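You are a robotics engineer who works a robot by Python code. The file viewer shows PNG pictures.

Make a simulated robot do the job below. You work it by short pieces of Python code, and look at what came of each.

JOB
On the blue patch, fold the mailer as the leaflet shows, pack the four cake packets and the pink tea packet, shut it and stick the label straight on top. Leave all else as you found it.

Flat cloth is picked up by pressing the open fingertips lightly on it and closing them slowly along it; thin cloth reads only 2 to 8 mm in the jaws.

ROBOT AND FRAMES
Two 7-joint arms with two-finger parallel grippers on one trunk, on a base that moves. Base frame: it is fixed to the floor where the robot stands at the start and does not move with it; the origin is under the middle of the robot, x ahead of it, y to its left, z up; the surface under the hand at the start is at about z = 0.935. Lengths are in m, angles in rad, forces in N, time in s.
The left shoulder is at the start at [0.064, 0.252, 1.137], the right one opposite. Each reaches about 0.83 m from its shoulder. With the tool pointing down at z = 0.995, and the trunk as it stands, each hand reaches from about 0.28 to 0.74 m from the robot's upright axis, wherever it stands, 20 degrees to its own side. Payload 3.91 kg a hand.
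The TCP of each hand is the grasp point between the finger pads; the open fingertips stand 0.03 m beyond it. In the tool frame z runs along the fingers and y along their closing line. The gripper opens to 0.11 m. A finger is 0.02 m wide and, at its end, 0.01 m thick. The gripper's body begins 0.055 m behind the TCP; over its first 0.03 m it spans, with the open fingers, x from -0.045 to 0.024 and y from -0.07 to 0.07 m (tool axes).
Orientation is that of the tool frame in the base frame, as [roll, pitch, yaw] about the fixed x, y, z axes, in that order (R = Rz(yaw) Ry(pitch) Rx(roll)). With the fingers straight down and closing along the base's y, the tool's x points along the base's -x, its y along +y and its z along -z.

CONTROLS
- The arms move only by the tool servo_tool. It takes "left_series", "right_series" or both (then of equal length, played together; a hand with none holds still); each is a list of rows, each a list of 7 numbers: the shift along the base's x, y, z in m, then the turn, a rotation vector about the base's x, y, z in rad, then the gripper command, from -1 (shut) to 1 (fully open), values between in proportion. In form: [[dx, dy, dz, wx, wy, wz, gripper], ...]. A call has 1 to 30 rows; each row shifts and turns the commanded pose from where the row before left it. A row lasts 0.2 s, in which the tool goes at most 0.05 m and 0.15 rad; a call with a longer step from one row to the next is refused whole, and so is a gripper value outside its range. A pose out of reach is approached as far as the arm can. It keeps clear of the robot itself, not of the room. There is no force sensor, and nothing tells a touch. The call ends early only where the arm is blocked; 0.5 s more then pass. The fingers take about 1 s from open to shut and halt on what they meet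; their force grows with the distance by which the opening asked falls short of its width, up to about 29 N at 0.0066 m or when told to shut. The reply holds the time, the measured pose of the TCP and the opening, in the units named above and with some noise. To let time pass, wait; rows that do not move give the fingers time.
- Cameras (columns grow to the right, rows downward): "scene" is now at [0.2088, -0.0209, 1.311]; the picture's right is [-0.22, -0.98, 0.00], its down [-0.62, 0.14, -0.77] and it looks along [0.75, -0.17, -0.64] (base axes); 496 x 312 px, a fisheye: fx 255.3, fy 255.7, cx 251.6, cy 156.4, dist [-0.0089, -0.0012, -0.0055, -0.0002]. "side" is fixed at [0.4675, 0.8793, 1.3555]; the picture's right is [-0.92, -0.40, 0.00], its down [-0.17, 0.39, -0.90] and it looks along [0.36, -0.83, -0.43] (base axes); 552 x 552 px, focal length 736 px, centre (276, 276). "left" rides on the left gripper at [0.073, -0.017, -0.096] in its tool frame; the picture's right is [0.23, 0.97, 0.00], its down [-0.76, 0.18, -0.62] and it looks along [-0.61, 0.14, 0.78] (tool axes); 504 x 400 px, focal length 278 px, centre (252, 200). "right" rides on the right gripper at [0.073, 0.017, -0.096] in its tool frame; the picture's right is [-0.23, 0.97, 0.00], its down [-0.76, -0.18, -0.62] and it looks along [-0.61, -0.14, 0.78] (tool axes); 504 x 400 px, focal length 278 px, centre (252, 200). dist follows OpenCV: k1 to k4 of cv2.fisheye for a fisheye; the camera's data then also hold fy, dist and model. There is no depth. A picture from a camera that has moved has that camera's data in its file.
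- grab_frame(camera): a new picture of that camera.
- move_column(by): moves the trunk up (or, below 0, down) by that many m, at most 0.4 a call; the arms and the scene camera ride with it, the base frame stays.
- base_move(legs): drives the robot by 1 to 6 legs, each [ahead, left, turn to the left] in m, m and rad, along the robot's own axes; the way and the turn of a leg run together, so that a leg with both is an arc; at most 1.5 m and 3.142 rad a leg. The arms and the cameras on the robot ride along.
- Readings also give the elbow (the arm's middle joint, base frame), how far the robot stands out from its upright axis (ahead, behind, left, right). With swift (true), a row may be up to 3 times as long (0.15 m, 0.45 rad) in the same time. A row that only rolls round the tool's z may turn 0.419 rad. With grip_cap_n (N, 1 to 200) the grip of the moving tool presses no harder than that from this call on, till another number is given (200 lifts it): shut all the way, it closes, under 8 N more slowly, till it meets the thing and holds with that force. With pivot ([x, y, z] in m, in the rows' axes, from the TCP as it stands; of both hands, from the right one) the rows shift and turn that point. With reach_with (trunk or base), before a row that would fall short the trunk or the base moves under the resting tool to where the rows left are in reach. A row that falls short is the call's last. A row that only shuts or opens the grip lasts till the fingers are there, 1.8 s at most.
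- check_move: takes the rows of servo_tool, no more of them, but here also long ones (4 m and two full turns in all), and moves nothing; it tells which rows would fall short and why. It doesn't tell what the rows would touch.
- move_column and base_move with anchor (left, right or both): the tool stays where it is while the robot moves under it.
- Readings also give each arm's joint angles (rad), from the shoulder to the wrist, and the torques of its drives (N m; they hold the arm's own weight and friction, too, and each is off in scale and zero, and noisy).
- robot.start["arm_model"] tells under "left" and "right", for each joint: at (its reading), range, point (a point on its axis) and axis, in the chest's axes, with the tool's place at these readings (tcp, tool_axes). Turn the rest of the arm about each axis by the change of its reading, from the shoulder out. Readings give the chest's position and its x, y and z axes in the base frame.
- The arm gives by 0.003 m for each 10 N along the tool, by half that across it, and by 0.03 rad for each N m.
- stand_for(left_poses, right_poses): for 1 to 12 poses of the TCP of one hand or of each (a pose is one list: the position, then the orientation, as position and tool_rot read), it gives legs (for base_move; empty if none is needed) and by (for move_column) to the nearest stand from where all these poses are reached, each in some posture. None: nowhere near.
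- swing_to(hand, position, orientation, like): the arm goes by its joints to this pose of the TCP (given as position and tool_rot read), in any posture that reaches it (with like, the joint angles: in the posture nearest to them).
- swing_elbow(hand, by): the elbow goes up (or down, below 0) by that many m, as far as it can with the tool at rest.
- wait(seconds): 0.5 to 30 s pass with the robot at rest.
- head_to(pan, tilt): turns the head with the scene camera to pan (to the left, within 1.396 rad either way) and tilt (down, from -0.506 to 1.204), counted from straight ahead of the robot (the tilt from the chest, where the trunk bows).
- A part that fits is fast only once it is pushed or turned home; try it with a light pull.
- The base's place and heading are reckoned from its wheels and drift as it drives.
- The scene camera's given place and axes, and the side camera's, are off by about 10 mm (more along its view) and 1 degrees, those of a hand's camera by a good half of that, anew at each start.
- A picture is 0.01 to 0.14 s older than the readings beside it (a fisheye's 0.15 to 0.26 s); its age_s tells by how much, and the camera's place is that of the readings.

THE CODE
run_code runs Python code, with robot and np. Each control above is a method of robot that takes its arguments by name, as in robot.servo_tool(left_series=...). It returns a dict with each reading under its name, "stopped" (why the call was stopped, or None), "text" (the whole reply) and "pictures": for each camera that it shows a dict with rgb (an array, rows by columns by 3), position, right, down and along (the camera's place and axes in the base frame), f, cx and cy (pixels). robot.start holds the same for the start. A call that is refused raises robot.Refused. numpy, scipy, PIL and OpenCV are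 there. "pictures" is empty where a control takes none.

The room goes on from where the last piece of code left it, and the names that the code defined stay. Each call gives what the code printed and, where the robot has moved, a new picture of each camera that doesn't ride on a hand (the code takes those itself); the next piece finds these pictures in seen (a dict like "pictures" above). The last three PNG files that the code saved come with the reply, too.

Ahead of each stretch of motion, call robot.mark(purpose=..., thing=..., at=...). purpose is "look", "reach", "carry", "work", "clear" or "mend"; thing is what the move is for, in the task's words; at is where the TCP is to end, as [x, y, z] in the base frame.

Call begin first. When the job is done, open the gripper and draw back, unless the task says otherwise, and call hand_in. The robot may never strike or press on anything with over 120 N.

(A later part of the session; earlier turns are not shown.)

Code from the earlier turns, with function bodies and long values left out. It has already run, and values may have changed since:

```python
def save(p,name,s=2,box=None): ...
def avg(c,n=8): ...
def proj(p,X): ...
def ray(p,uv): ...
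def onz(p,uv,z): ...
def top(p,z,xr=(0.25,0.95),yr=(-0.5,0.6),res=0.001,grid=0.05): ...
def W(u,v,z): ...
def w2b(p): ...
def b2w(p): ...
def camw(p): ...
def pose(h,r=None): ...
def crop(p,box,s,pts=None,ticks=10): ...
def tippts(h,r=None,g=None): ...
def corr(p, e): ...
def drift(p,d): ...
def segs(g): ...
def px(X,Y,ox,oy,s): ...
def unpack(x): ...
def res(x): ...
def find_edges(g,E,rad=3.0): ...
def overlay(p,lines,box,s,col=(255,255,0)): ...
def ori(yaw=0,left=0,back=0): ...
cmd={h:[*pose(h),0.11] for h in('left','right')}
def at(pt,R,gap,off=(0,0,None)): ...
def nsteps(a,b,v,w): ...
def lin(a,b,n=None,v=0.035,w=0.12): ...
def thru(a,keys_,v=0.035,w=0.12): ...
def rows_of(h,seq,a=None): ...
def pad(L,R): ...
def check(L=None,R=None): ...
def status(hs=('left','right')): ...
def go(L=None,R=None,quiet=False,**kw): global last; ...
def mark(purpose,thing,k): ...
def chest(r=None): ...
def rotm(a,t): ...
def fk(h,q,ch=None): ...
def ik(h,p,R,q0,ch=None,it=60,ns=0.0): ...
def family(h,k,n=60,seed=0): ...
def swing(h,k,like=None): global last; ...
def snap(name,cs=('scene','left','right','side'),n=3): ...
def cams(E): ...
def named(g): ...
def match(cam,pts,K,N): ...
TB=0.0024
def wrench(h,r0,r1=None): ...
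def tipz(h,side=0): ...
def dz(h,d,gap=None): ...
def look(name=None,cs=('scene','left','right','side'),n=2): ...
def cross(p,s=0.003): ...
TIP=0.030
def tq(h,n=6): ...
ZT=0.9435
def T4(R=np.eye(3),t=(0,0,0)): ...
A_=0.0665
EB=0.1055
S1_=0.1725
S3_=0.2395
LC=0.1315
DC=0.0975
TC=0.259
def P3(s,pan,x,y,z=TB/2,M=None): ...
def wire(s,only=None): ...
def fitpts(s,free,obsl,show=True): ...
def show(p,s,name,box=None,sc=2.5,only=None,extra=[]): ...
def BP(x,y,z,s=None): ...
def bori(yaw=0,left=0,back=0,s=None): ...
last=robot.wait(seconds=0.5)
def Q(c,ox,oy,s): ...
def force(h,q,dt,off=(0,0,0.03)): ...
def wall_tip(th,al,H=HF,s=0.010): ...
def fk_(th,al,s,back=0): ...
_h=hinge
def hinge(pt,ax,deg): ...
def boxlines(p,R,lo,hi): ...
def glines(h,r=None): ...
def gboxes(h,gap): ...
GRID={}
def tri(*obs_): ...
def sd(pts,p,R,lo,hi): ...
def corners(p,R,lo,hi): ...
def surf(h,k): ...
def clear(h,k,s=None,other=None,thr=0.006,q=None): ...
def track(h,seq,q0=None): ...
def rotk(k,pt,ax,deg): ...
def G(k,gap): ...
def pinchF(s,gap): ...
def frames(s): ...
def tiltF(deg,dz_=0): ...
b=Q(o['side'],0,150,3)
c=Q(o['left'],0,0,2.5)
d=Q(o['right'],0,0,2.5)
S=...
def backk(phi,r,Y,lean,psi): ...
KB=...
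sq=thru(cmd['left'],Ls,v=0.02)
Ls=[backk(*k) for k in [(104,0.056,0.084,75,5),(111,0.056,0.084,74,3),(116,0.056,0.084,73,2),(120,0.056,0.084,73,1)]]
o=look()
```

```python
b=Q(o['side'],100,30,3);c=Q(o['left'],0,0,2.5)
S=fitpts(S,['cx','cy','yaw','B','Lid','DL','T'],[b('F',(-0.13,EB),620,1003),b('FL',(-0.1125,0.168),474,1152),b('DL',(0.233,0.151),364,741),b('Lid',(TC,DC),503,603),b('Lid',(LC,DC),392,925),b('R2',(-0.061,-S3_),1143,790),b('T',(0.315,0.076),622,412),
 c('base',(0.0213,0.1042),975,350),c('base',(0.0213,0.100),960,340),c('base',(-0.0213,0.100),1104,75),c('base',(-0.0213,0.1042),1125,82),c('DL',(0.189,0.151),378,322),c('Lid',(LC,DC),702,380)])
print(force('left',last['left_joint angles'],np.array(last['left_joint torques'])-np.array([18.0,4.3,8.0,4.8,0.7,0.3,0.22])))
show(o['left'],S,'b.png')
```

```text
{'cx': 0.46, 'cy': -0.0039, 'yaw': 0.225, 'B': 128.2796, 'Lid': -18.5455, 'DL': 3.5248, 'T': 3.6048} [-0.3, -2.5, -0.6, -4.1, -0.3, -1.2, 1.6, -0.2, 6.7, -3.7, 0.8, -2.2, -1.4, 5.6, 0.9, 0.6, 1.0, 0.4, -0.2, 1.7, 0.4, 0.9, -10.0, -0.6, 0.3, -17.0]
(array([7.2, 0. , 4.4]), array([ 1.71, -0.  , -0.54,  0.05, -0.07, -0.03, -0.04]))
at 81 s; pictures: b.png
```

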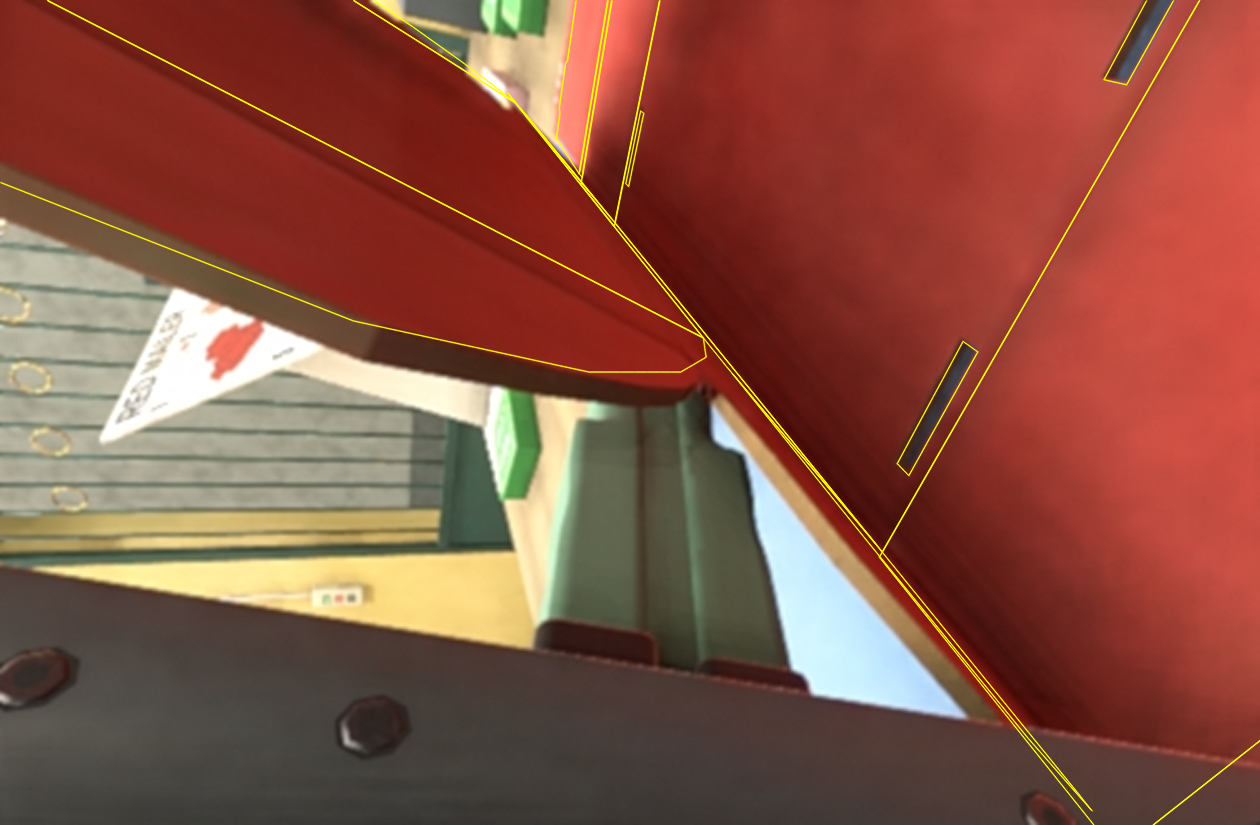

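```python
Ls=[backk(*k) for k in [(123,0.055,0.084,72,0),(126.5,0.054,0.084,71,0)]]
print(clear('left',Ls[-1],dict(S,B=134,Lid=-25)))
mark('work','mailer back wall',Ls[-1])
go(Ls)
oa=look(cs=('left','side'))
Ls=[backk(*k) for k in [(112,0.056,0.088,73,2),(95,0.056,0.097,73,5),(80,0.054,0.112,72,7),(62,0.05,0.13,71,8)]]
print(clear('left',Ls[-1],dict(S,B=88,Lid=0)))
mark('clear','mailer back wall',Ls[-1])
go(Ls)
S.update(B=88,Lid=0,T=0,DL=0)
o=look()
show(o['side'],S,'a.png',(60,30,520,500),2.6);show(o['left'],S,'b.png');show(o['scene'],S,'c.png',(60,0,420,270),4)
```

```text
f+/B:-5 f+/Lid:1 f+/BL:-3 f+/DL:1 f-/B:-2 f-/Lid:1 f-/BL:4 f-/DL:1 F+/BL:-5 F+/DL:3 F-/DL:3
t 81.2
left p [0.4951 0.1083 1.0037] err mm [ 1.1 -0.3  4.6] rot [-0.008 -0.006  0.01 ] gap 0.0 q [1.496, 0.892, -1.094, 1.82, 2.269, -0.841, 0.48] tq [11.6, 4.44, 4.1, 6.11, 0.15, -1.81, 0.24]

t 83.1
left p [0.5544 0.1563 0.9989] err mm [ 1.1  1.7 -0.9] rot [ 0.003 -0.     0.001] gap 0.0 q [1.553, 0.754, -1.035, 1.393, 2.368, -1.251, 0.255] tq [18.5, 4.0, 8.08, 4.04, 0.64, 0.26, 0.17]
at 83 s; pictures: scene, side, a.png, b.png, c.png
```

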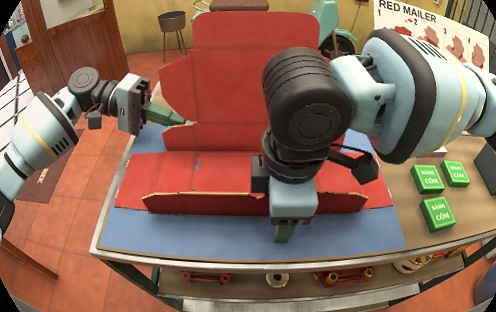

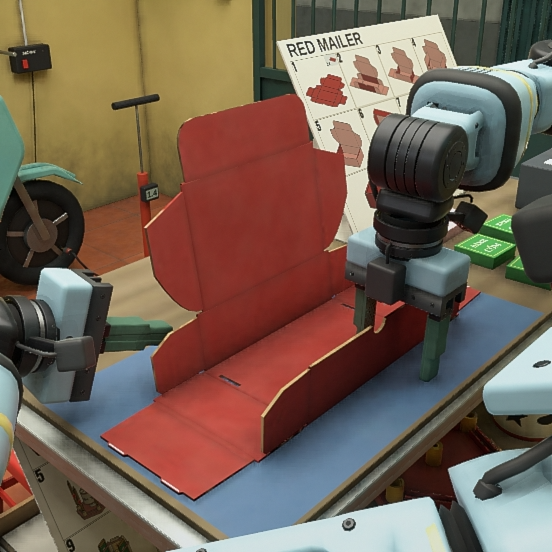

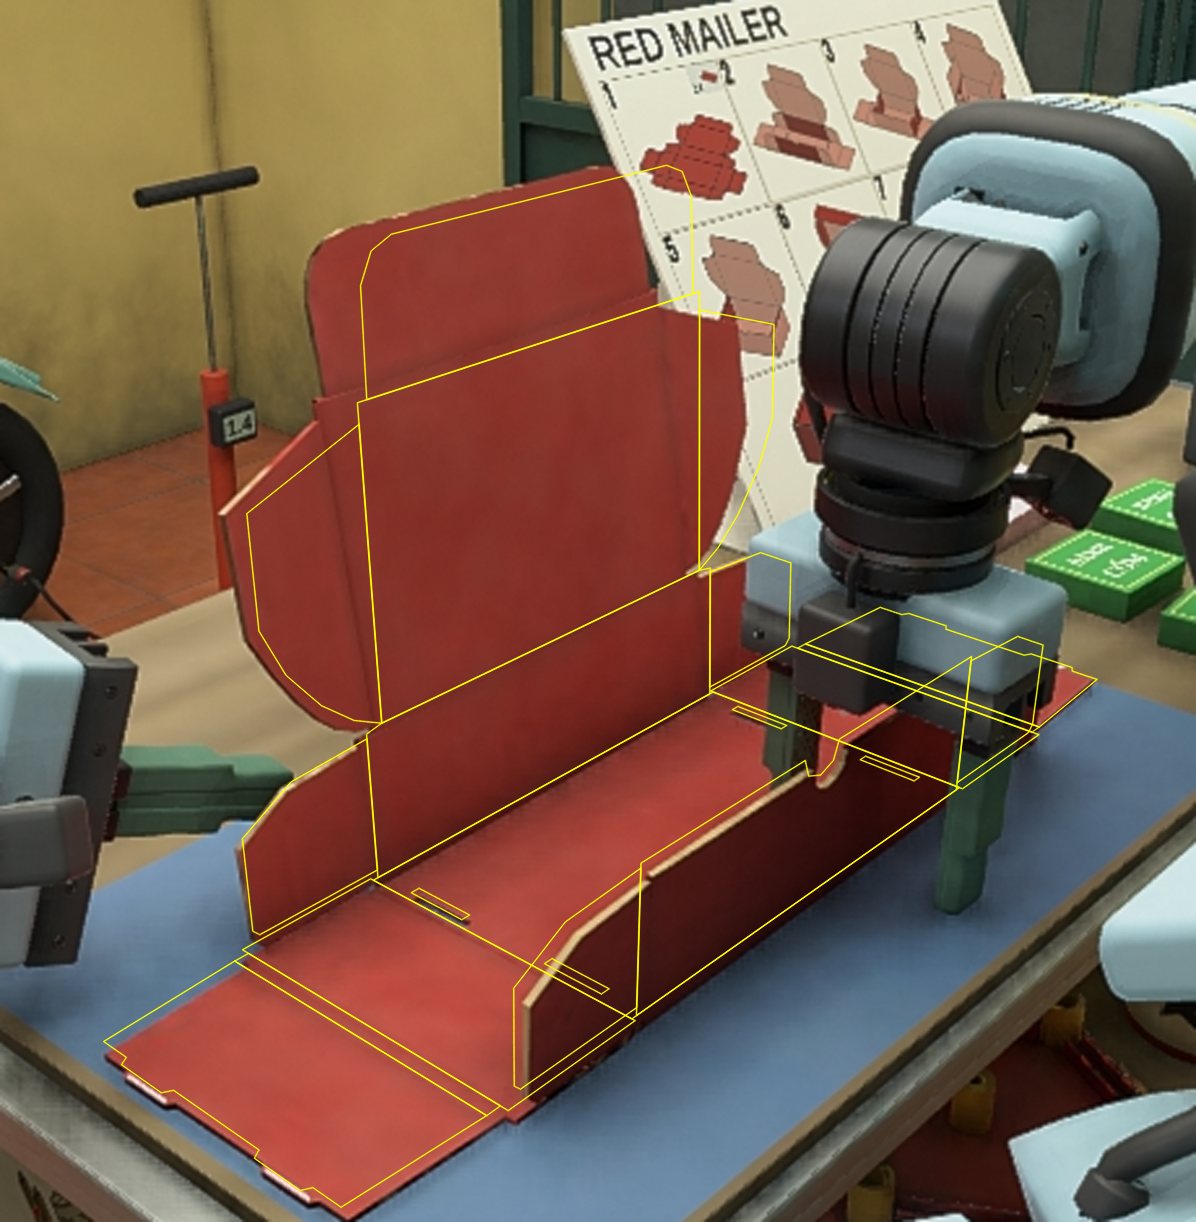

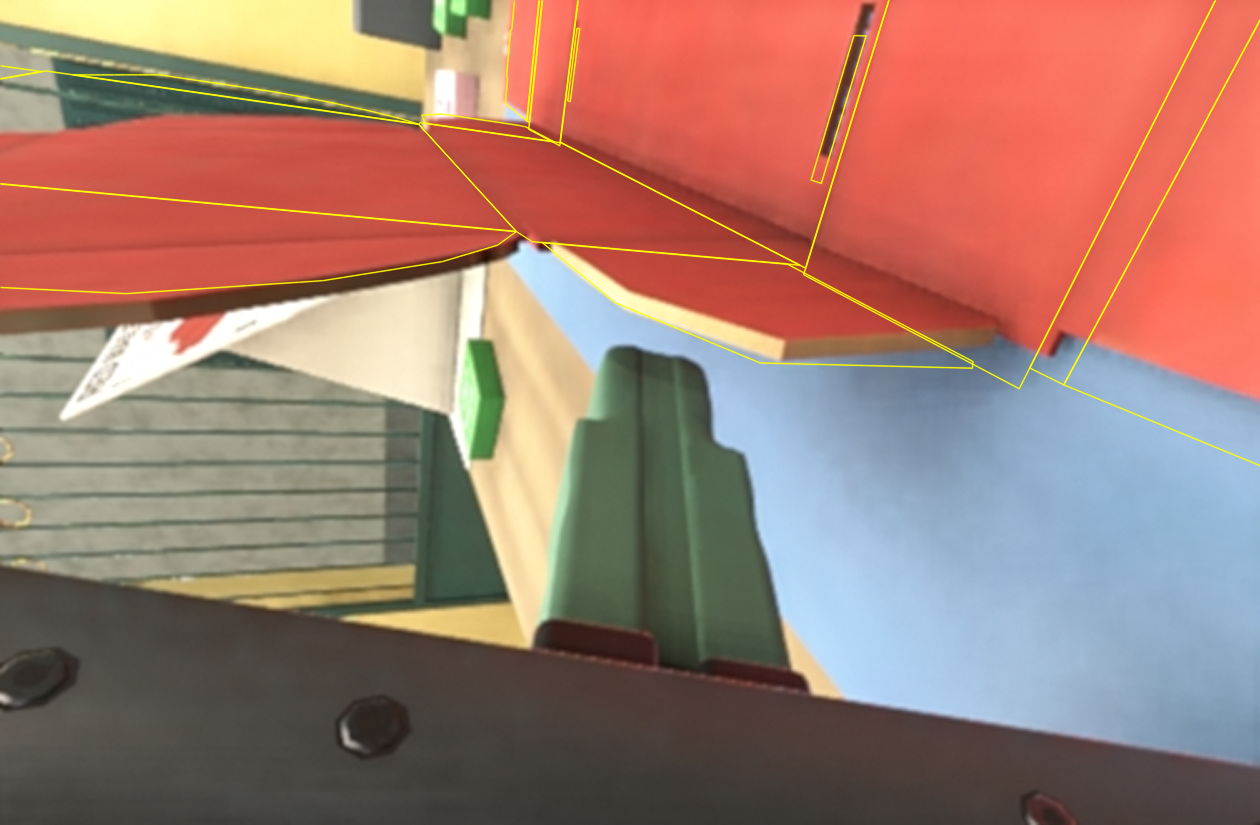

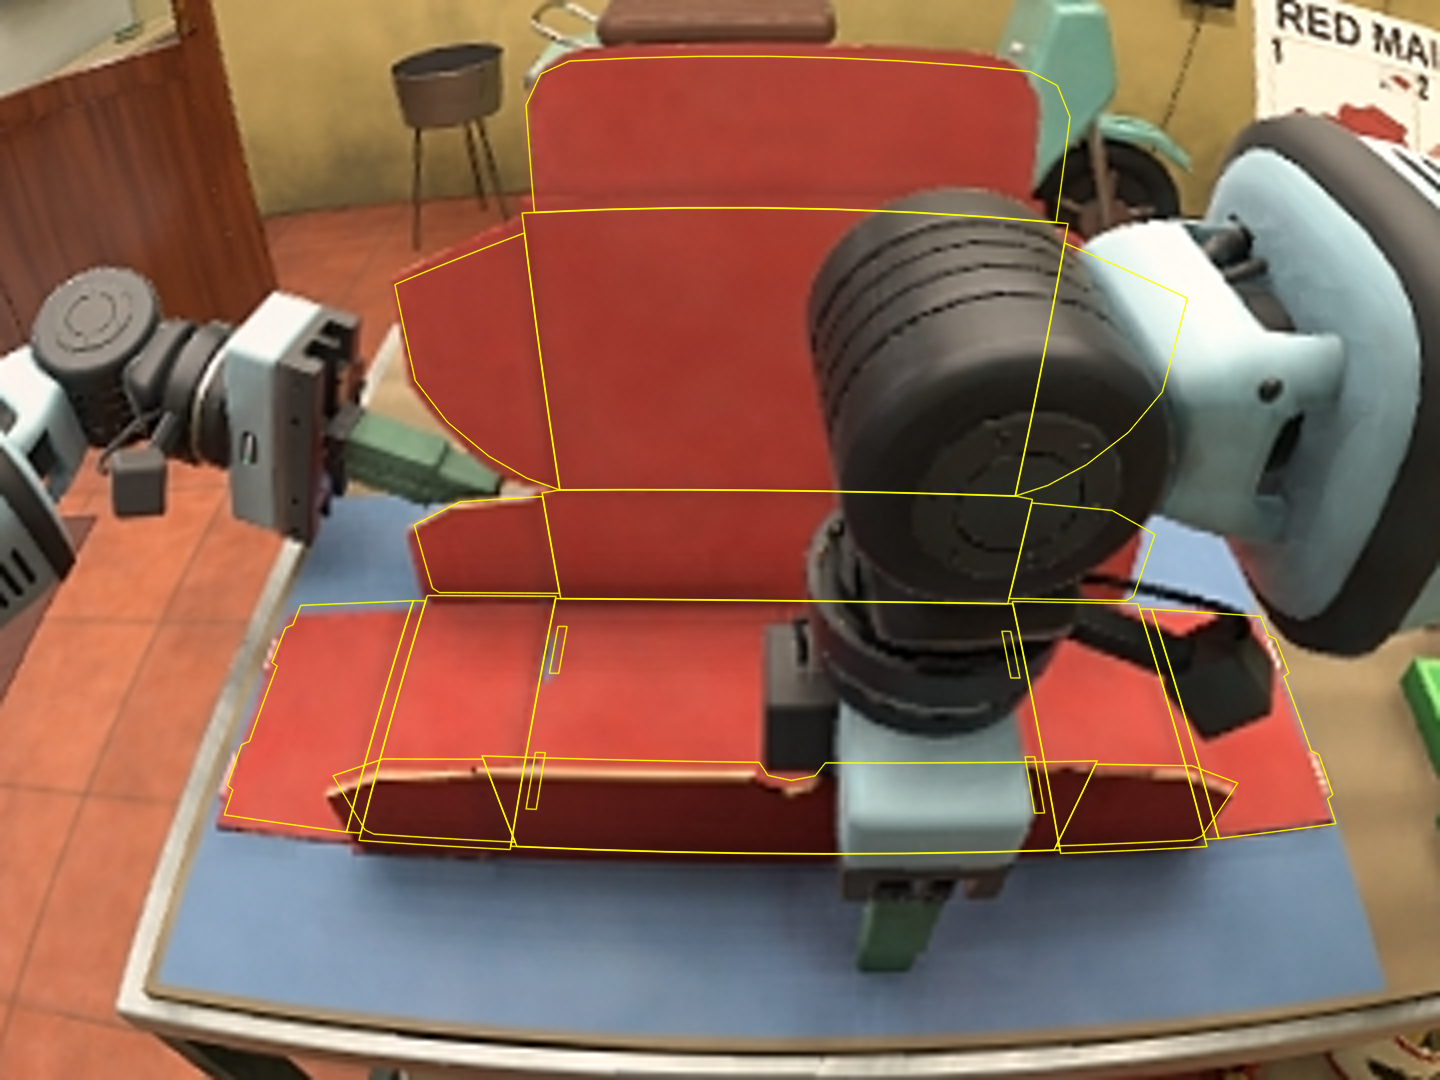

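```python
b=Q(o['side'],60,30,2.6);c=Q(o['left'],0,0,2.5);a=Q(o['scene'],60,0,4)
S=fitpts(S,['cx','cy','yaw','F','B','Lid','DL','T','BL','FL'],[b('F',(-0.13,EB),646,876),b('FL',(-0.1125,0.168),525,1003),b('DL',(0.233,0.151),229,515),b('Lid',(TC,DC),318,402),b('Lid',(TC,-DC),657,288),b('Lid',(LC,DC),371,730),b('R2',(-0.061,-S3_),1090,678),b('L2',(0.061,S3_),106,1053),b('L2',(-0.061,S3_),353,1218),b('BL',(0.1125,0.168),243,849),b('base',(0.035,0.102),442,911),
 c('BL',(0.1125,0.168),785,341),c('BL',(0.1255,0.1435),630,288),c('L',(0.068,S1_),1048,357),c('base',(0.035,0.102),846,80),c('Lid',(LC,DC),520,238),c('DL',(0.189,0.151),150,302),
 a('L2',(-0.061,S3_),218,825),a('R2',(-0.061,-S3_),1330,823),a('DL',(0.233,0.151),393,276),a('Lid',(TC,DC),522,198)])
show(o['side'],S,'a.png',(60,30,520,500),2.6);show(o['left'],S,'b.png')
```

```text
{'cx': 0.4567, 'cy': -0.0016, 'yaw': 1.1565, 'F': 90.1623, 'B': 83.3947, 'Lid': -2.7239, 'DL': 7.15, 'T': 0.0, 'BL': 2.125, 'FL': -1.3713} [0.5, -2.9, 0.5, -1.9, -0.3, -0.7, 0.1, -0.7, 0.1, 0.4, 1.2, -1.3, 1.6, 0.6, 0.7, 0.5, 0.1, 0.8, -0.0, -0.9, 0.7, 0.1, -1.1, -1.0, -1.6, 2.4, 2.9, 1.1, 2.6, 2.0, 0.5, -0.5, -11.8, 0.3, -0.3, 0.9, 0.6, -0.2, -0.4, 0.7, -0.2, 0.4]
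at 83 s; pictures: a.png, b.png
```

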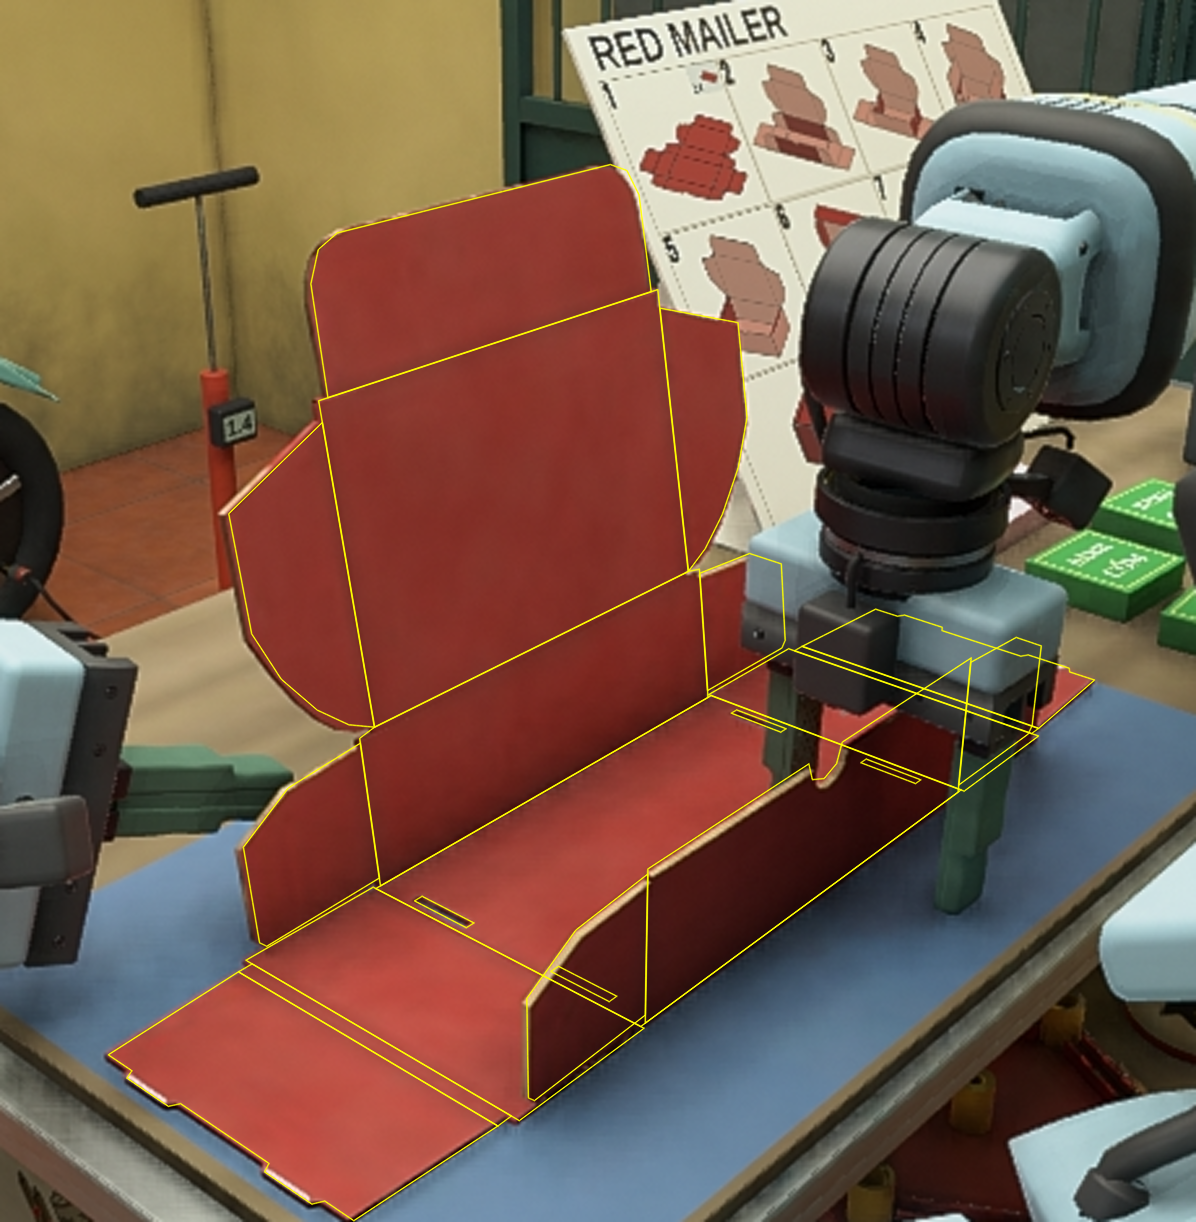

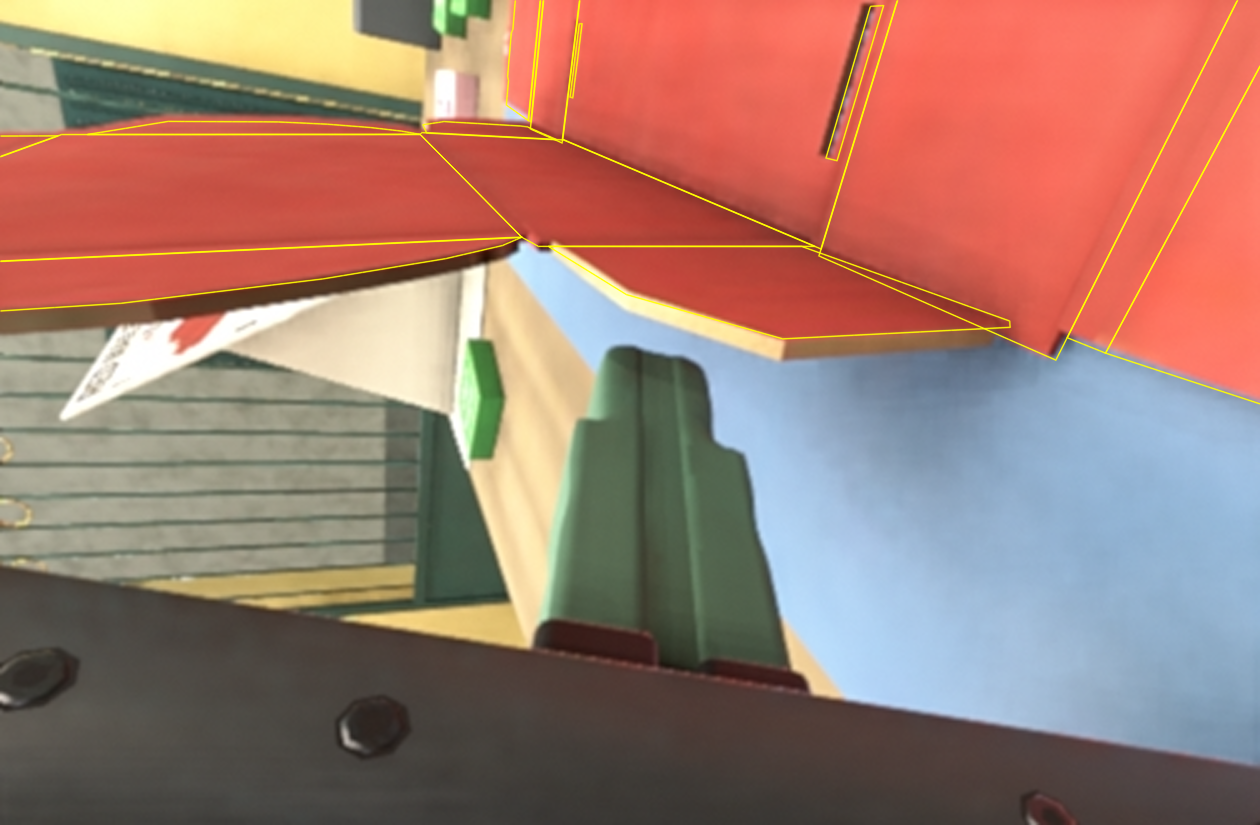

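```python
hinge=_h
def earpt(s,w,sg,e,rho,zt,off):
    "fingertip centre that holds ear w (F/B), side sg, at angle e"
    n='L' if sg>0 else 'R';fx=-1 if w=='F' else 1
    s2=dict(s);s2[w+n]=e
    p=P3(s2,w+n,fx*(A_+zt),sg*(EB+rho),-off);p[2]=ZT+zt
    return p
def sori(sg,lean,psi=0,s=None): return rotm(np.array([0,0,1.]),np.radians((s or S)['yaw']-sg*psi))@ori(0,left=sg*lean)
def earseq(s,w,sg,emax,lean=69,zt=0.036):
    out=[];es=[0,14,30,46,62,78,94,110,124,134,emax]
    for e in es:
        off=TB/2+0.010*(abs(np.cos(np.radians(e)))+abs(np.sin(np.radians(e)))*1.15)-0.001
        psi=0 if w=='F' else np.interp(e,[0,60,140],[4,0,-8])
        out.append((e,at(earpt(s,w,sg,e,0.046,zt,off),sori(sg,lean,psi,s),0.0)))
    return out
def report(h,sq,states,other,thr=0.003):
    for k,s,(q,e) in zip(sq,states,track(h,sq)):
        print(np.round(k[0]+k[1]@[0,0,TIP]-[s['cx'],s['cy'],ZT],3),np.round(q,2),'' if e<1e-3 else 'IK %.3f'%e,clear(h,k,s,other=other,q=q,thr=thr))
eb=earseq(S,'B',1,141);ef=earseq(S,'F',1,141)
R69=sori(1,69)
via=[at(BP(0.012,0.128,0.037),sori(1,69,-4),0),at(BP(-0.015,0.165,0.038),R69,0),at(BP(-0.05,0.185,0.038),R69,0),at(BP(-0.082,0.182,0.037),R69,0),at(BP(-0.086,0.163,0.036),R69,0)]
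sq=[k for e,k in eb]+via+[k for e,k in ef]
sts=[dict(S,BL=e) for e,k in eb]+[dict(S,BL=95)]*len(via)+[dict(S,BL=95,FL=e) for e,k in ef]
report('left',sq,sts,cmd['right'])
check(thru(cmd['left'],sq))
```

```text
[0.078 0.153 0.036] [ 1.5   0.88 -1.03  1.55  2.35 -1.14  0.3 ]  f+/BL:-1 f-/BL:-2
[0.069 0.155 0.036] [ 1.48  0.92 -1.02  1.6   2.35 -1.11  0.31]  f+/BL:2 f-/BL:0
[0.057 0.154 0.036] [ 1.46  0.95 -1.02  1.67  2.35 -1.06  0.34]  f-/BL:3
[0.045 0.149 0.036] [ 1.44  0.99 -1.02  1.74  2.34 -1.    0.36]  
[0.034 0.141 0.036] [ 1.43  1.01 -1.03  1.81  2.31 -0.94  0.4 ]  
[0.026 0.129 0.036] [ 1.42  1.02 -1.05  1.88  2.28 -0.86  0.46]  
[0.022 0.115 0.036] [ 1.43  1.02 -1.07  1.93  2.23 -0.79  0.52]  
[0.021 0.104 0.036] [ 1.44  1.01 -1.1   1.96  2.18 -0.73  0.58]  
[0.022 0.093 0.036] [ 1.46  1.   -1.12  1.98  2.13 -0.69  0.64]  
[0.025 0.085 0.036] [ 1.48  0.98 -1.14  1.99  2.09 -0.65  0.69]  
[0.029 0.08  0.036] [ 1.49  0.97 -1.16  1.99  2.07 -0.64  0.71]  
[0.009 0.128 0.037] [ 1.4   1.08 -1.06  1.98  2.25 -0.78  0.5 ]  
[-0.018  0.165  0.038] [ 1.34  1.18 -1.    2.    2.38 -0.89  0.36]  
[-0.054  0.184  0.038] [ 1.26  1.32 -0.96  2.1   2.46 -0.86  0.28]  
[-0.086  0.18   0.037] [ 1.21  1.4  -0.96  2.21  2.49 -0.8   0.24]  
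[-0.089  0.161  0.036] [ 1.22  1.36 -0.98  2.25  2.42 -0.75  0.31]  
[-0.08   0.15   0.036] [ 1.25  1.31 -0.99  2.23  2.37 -0.75  0.37]  f+/FL:-1 f-/FL:-1
[-0.071  0.152  0.036] [ 1.26  1.29 -0.99  2.19  2.37 -0.77  0.37]  f+/FL:2 f-/FL:1
[-0.059  0.151  0.036] [ 1.28  1.26 -0.99  2.16  2.36 -0.79  0.38]  
[-0.047  0.148  0.036] [ 1.3   1.22 -1.    2.12  2.34 -0.8   0.4 ]  
[-0.036  0.14   0.036] [ 1.33  1.17 -1.01  2.08  2.31 -0.81  0.43]  
[-0.027  0.128  0.036] [ 1.35  1.12 -1.03  2.06  2.28 -0.81  0.47]  
[-0.022  0.114  0.036] [ 1.37  1.08 -1.05  2.05  2.24 -0.79  0.51]  
[-0.02   0.103  0.036] [ 1.39  1.06 -1.06  2.05  2.21 -0.77  0.54]  
[-0.022  0.092  0.036] [ 1.4   1.03 -1.08  2.06  2.17 -0.75  0.58]  
[-0.024  0.084  0.036] [ 1.41  1.02 -1.09  2.08  2.15 -0.73  0.61]  
[-0.027  0.079  0.036] [ 1.42  1.01 -1.1   2.09  2.13 -0.72  0.63]  
CHECK: every row is in reach
at 83 s; pictures: scene, side
```

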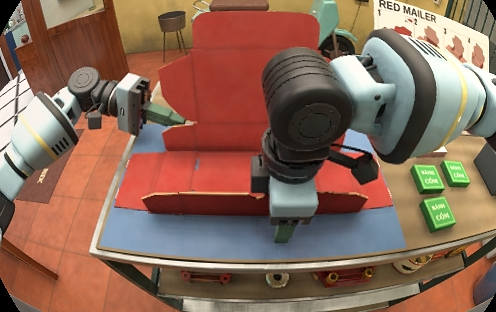

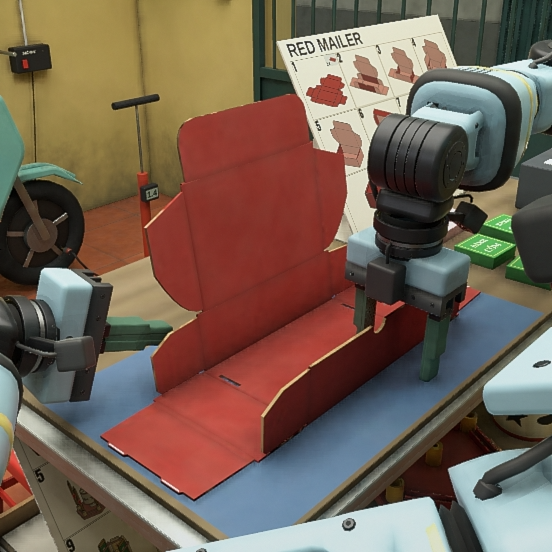

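```python
def fingerdist(h,k,s,pan):
    M=frames(s);pts=(GRID[pan]@M[pan].T)[:,:3];gb=gboxes(h,k[2])
    return min(sd(pts,k[0],k[1],*gb[n]).min() for n in('f+','f-','F+','F-'))-TB/2
def facedist(h,k,s,pan):
    "how far the fingertips' nearest corner stands off the panel's outer face"
    M=np.linalg.inv(frames(s)[pan]);gg=k[2]/2
    c=np.array([k[0]+k[1]@[x_,y_,z_] for x_ in(-.01,.01) for y_,z_ in((-gg-.01,.027),(-gg-.007,.03),(gg+.007,.03),(gg+.01,.027))])
    return -(c@M[:3,:3].T+M[:3,3])[:,2].max()-TB/2
def earseq(s,w,sg,emax,lean=69,zt=0.036,es=None):
    out=[];n=w+('L' if sg>0 else 'R');h='left' if sg>0 else 'right'
    for e in es or [0,15,32,50,68,86,104,120,132,emax]:
        psi=0 if w=='F' else np.interp(e,[0,60,140],[4,0,-8]);R=sori(sg,lean,psi,s)
        k=at(earpt(s,w,sg,e,0.044,zt,0.01),R,0.0);d=facedist(h,k,dict(s,**{n:e}),n)
        out.append((e,at(earpt(s,w,sg,e,0.044,zt,0.01-d),R,0.0)))
    return out
eb=earseq(S,'B',1,141)
report('left',[k for e,k in eb],[dict(S,BL=e) for e,k in eb],cmd['right'])
via=[at(BP(0.020,0.108,0.037),sori(1,69,-5),0),at(BP(0.008,0.135,0.037),sori(1,69,-3),0),at(BP(-0.015,0.167,0.038),R69,0)]
mark('work','mailer back left ear',eb[-1][1])
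go(thru(cmd['left'],[k for e,k in eb],v=0.025))
oa=look(cs=('left','scene'))
mark('reach','mailer front left ear',via[-1])
go(thru(cmd['left'],via))
o=look();S['BL']=95
show(oa['left'],dict(S,BL=141),'a.png');show(o['left'],S,'b.png');show(o['scene'],S,'c.png',(60,60,420,270),4)
```

```text
[0.08  0.151 0.036] [ 1.5   0.87 -1.03  1.54  2.35 -1.14  0.3 ]  f+/BL:1 f-/BL:0
[0.068 0.153 0.036] [ 1.48  0.92 -1.03  1.61  2.35 -1.1   0.32]  f+/BL:2 f-/BL:-0
[0.054 0.15  0.036] [ 1.45  0.96 -1.02  1.69  2.34 -1.04  0.35]  f+/BL:2 f-/BL:1
[0.04  0.142 0.036] [ 1.44  0.99 -1.03  1.78  2.32 -0.97  0.39]  f-/BL:-1
[0.03  0.129 0.036] [ 1.43  1.   -1.05  1.85  2.29 -0.89  0.44]  f-/BL:-0
[0.025 0.114 0.036] [ 1.44  1.   -1.07  1.91  2.24 -0.81  0.51]  f+/BL:3 f-/BL:-1
[0.025 0.101 0.036] [ 1.45  0.99 -1.1   1.94  2.18 -0.75  0.58]  f-/BL:-0
[0.027 0.091 0.036] [ 1.47  0.98 -1.12  1.96  2.13 -0.7   0.63]  f+/BL:3 f-/BL:0
[0.031 0.083 0.036] [ 1.48  0.97 -1.14  1.97  2.09 -0.67  0.68]  f+/BL:2 f-/BL:1
[0.034 0.078 0.036] [ 1.49  0.95 -1.16  1.96  2.07 -0.65  0.71]  f+/BL:2 f-/BL:1
t 85.6
left p [0.4871 0.1051 0.9899] err mm [ 0.8  1.  -0.4] rot [-0.002 -0.006  0.001] gap 0.0 q [1.501, 0.956, -1.175, 1.958, 2.087, -0.635, 0.686] tq [14.74, 2.71, 7.68, 3.45, 0.04, 0.55, 0.22]
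t 86.9
left p [0.4384 0.1936 0.991 ] err mm [ 0.6  0.5 -1.3] rot [0.003 0.001 0.004] gap 0.0 q [1.33, 1.183, -0.991, 1.983, 2.384, -0.901, 0.351] tq [12.86, 6.76, 8.25, 2.99, 0.42, 0.26, 0.19]
at 87 s; pictures: scene, side, a.png, b.png, c.png
```

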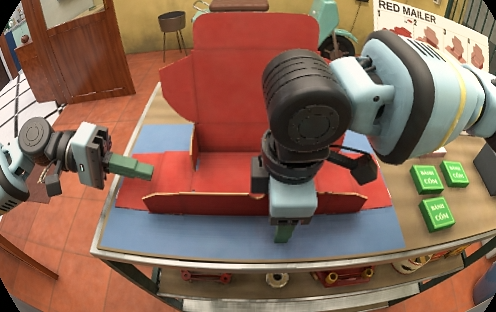

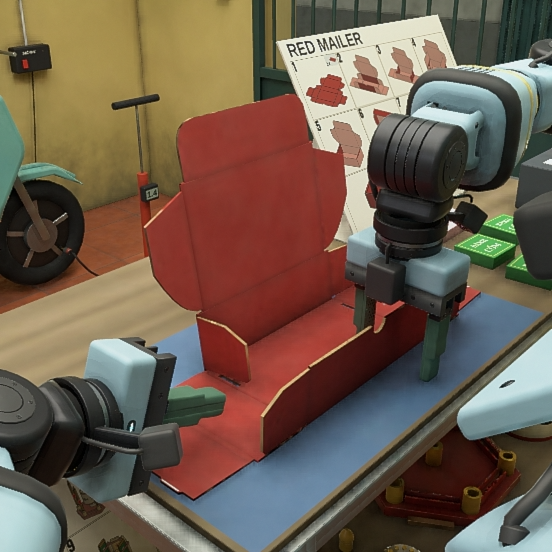

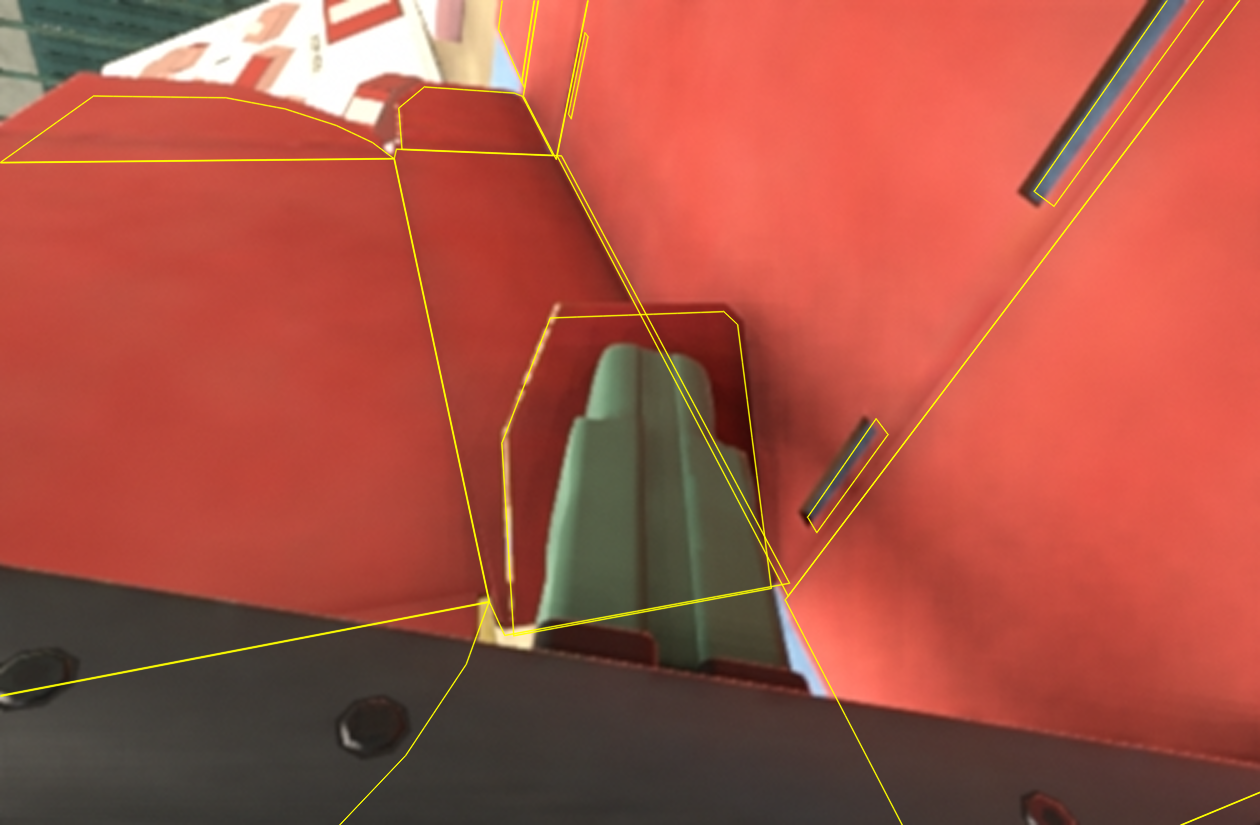

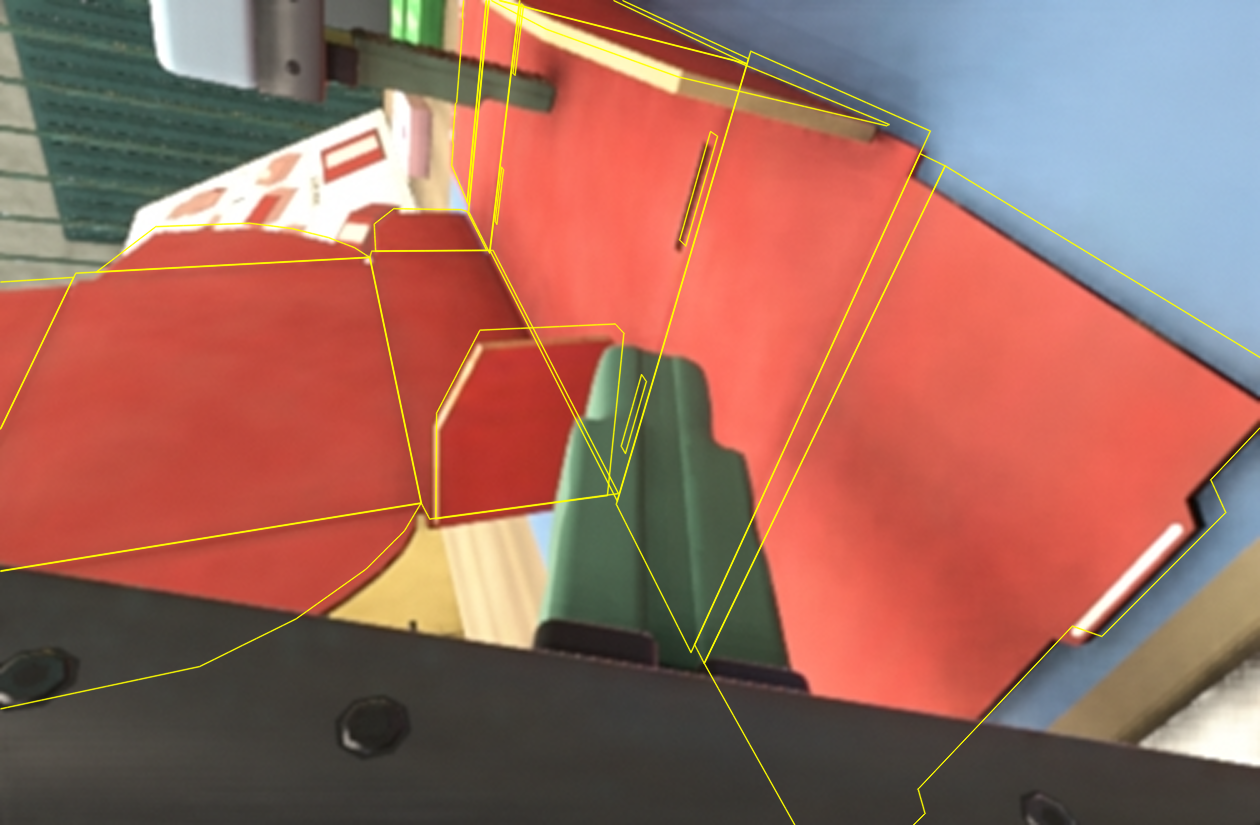

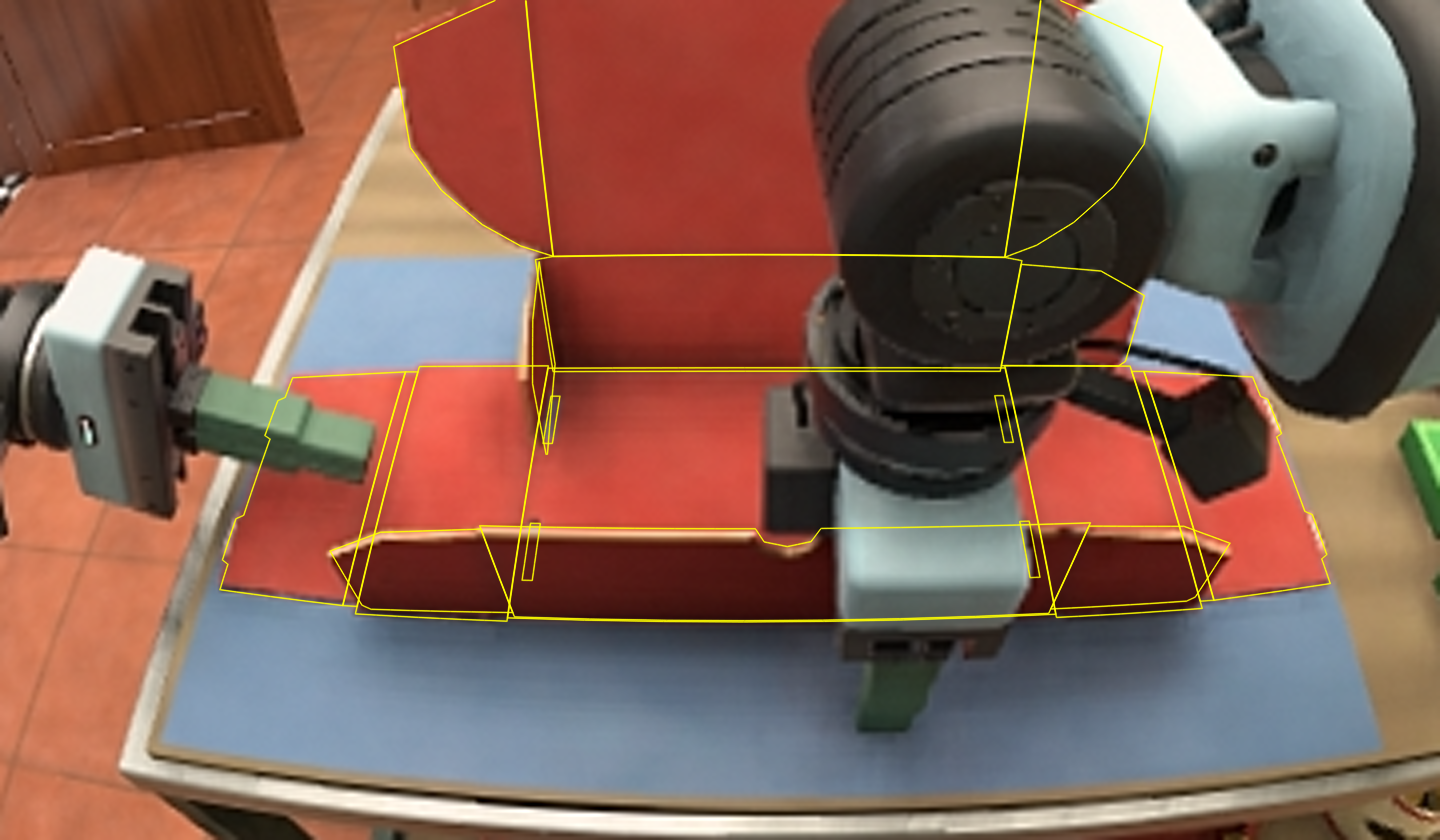

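```python
S['BL']=88
ef=earseq(S,'F',1,146,es=[0,15,32,50,68,86,104,120,134,146])
via=[at(BP(-0.05,0.187,0.038),R69,0),at(BP(-0.083,0.184,0.037),R69,0),at(BP(-0.086,0.163,0.036),R69,0)]
out=[at(BP(-0.028,0.095,0.038),R69,0),at(BP(-0.018,0.125,0.048),sori(1,66),0),at(BP(-0.02,0.135,0.075),sori(1,58),0)]
mark('work','mailer front left ear',ef[-1][1])
go(thru(cmd['left'],via)+thru(via[-1],[k for e,k in ef],v=0.025),quiet=True)
mark('clear','mailer front left ear',out[-1])
go(thru(cmd['left'],out))
o=look();S['FL']=92
show(o['left'],S,'b.png');show(o['scene'],S,'c.png',(60,60,420,270),4);show(o['side'],S,'a.png',(60,200,520,500),3)
```

```text
t 91.9
left p [0.4346 0.1564 1.0368] err mm [ 1.2 -2.1  2.4] rot [-0.003 -0.004  0.002] gap 0.0 q [1.59, 1.114, -1.068, 2.084, 2.122, -0.956, 0.77] tq [12.79, 4.28, 8.22, 2.25, 0.31, 0.64, 0.13]
at 92 s; pictures: scene, side, b.png, c.png, a.png
```

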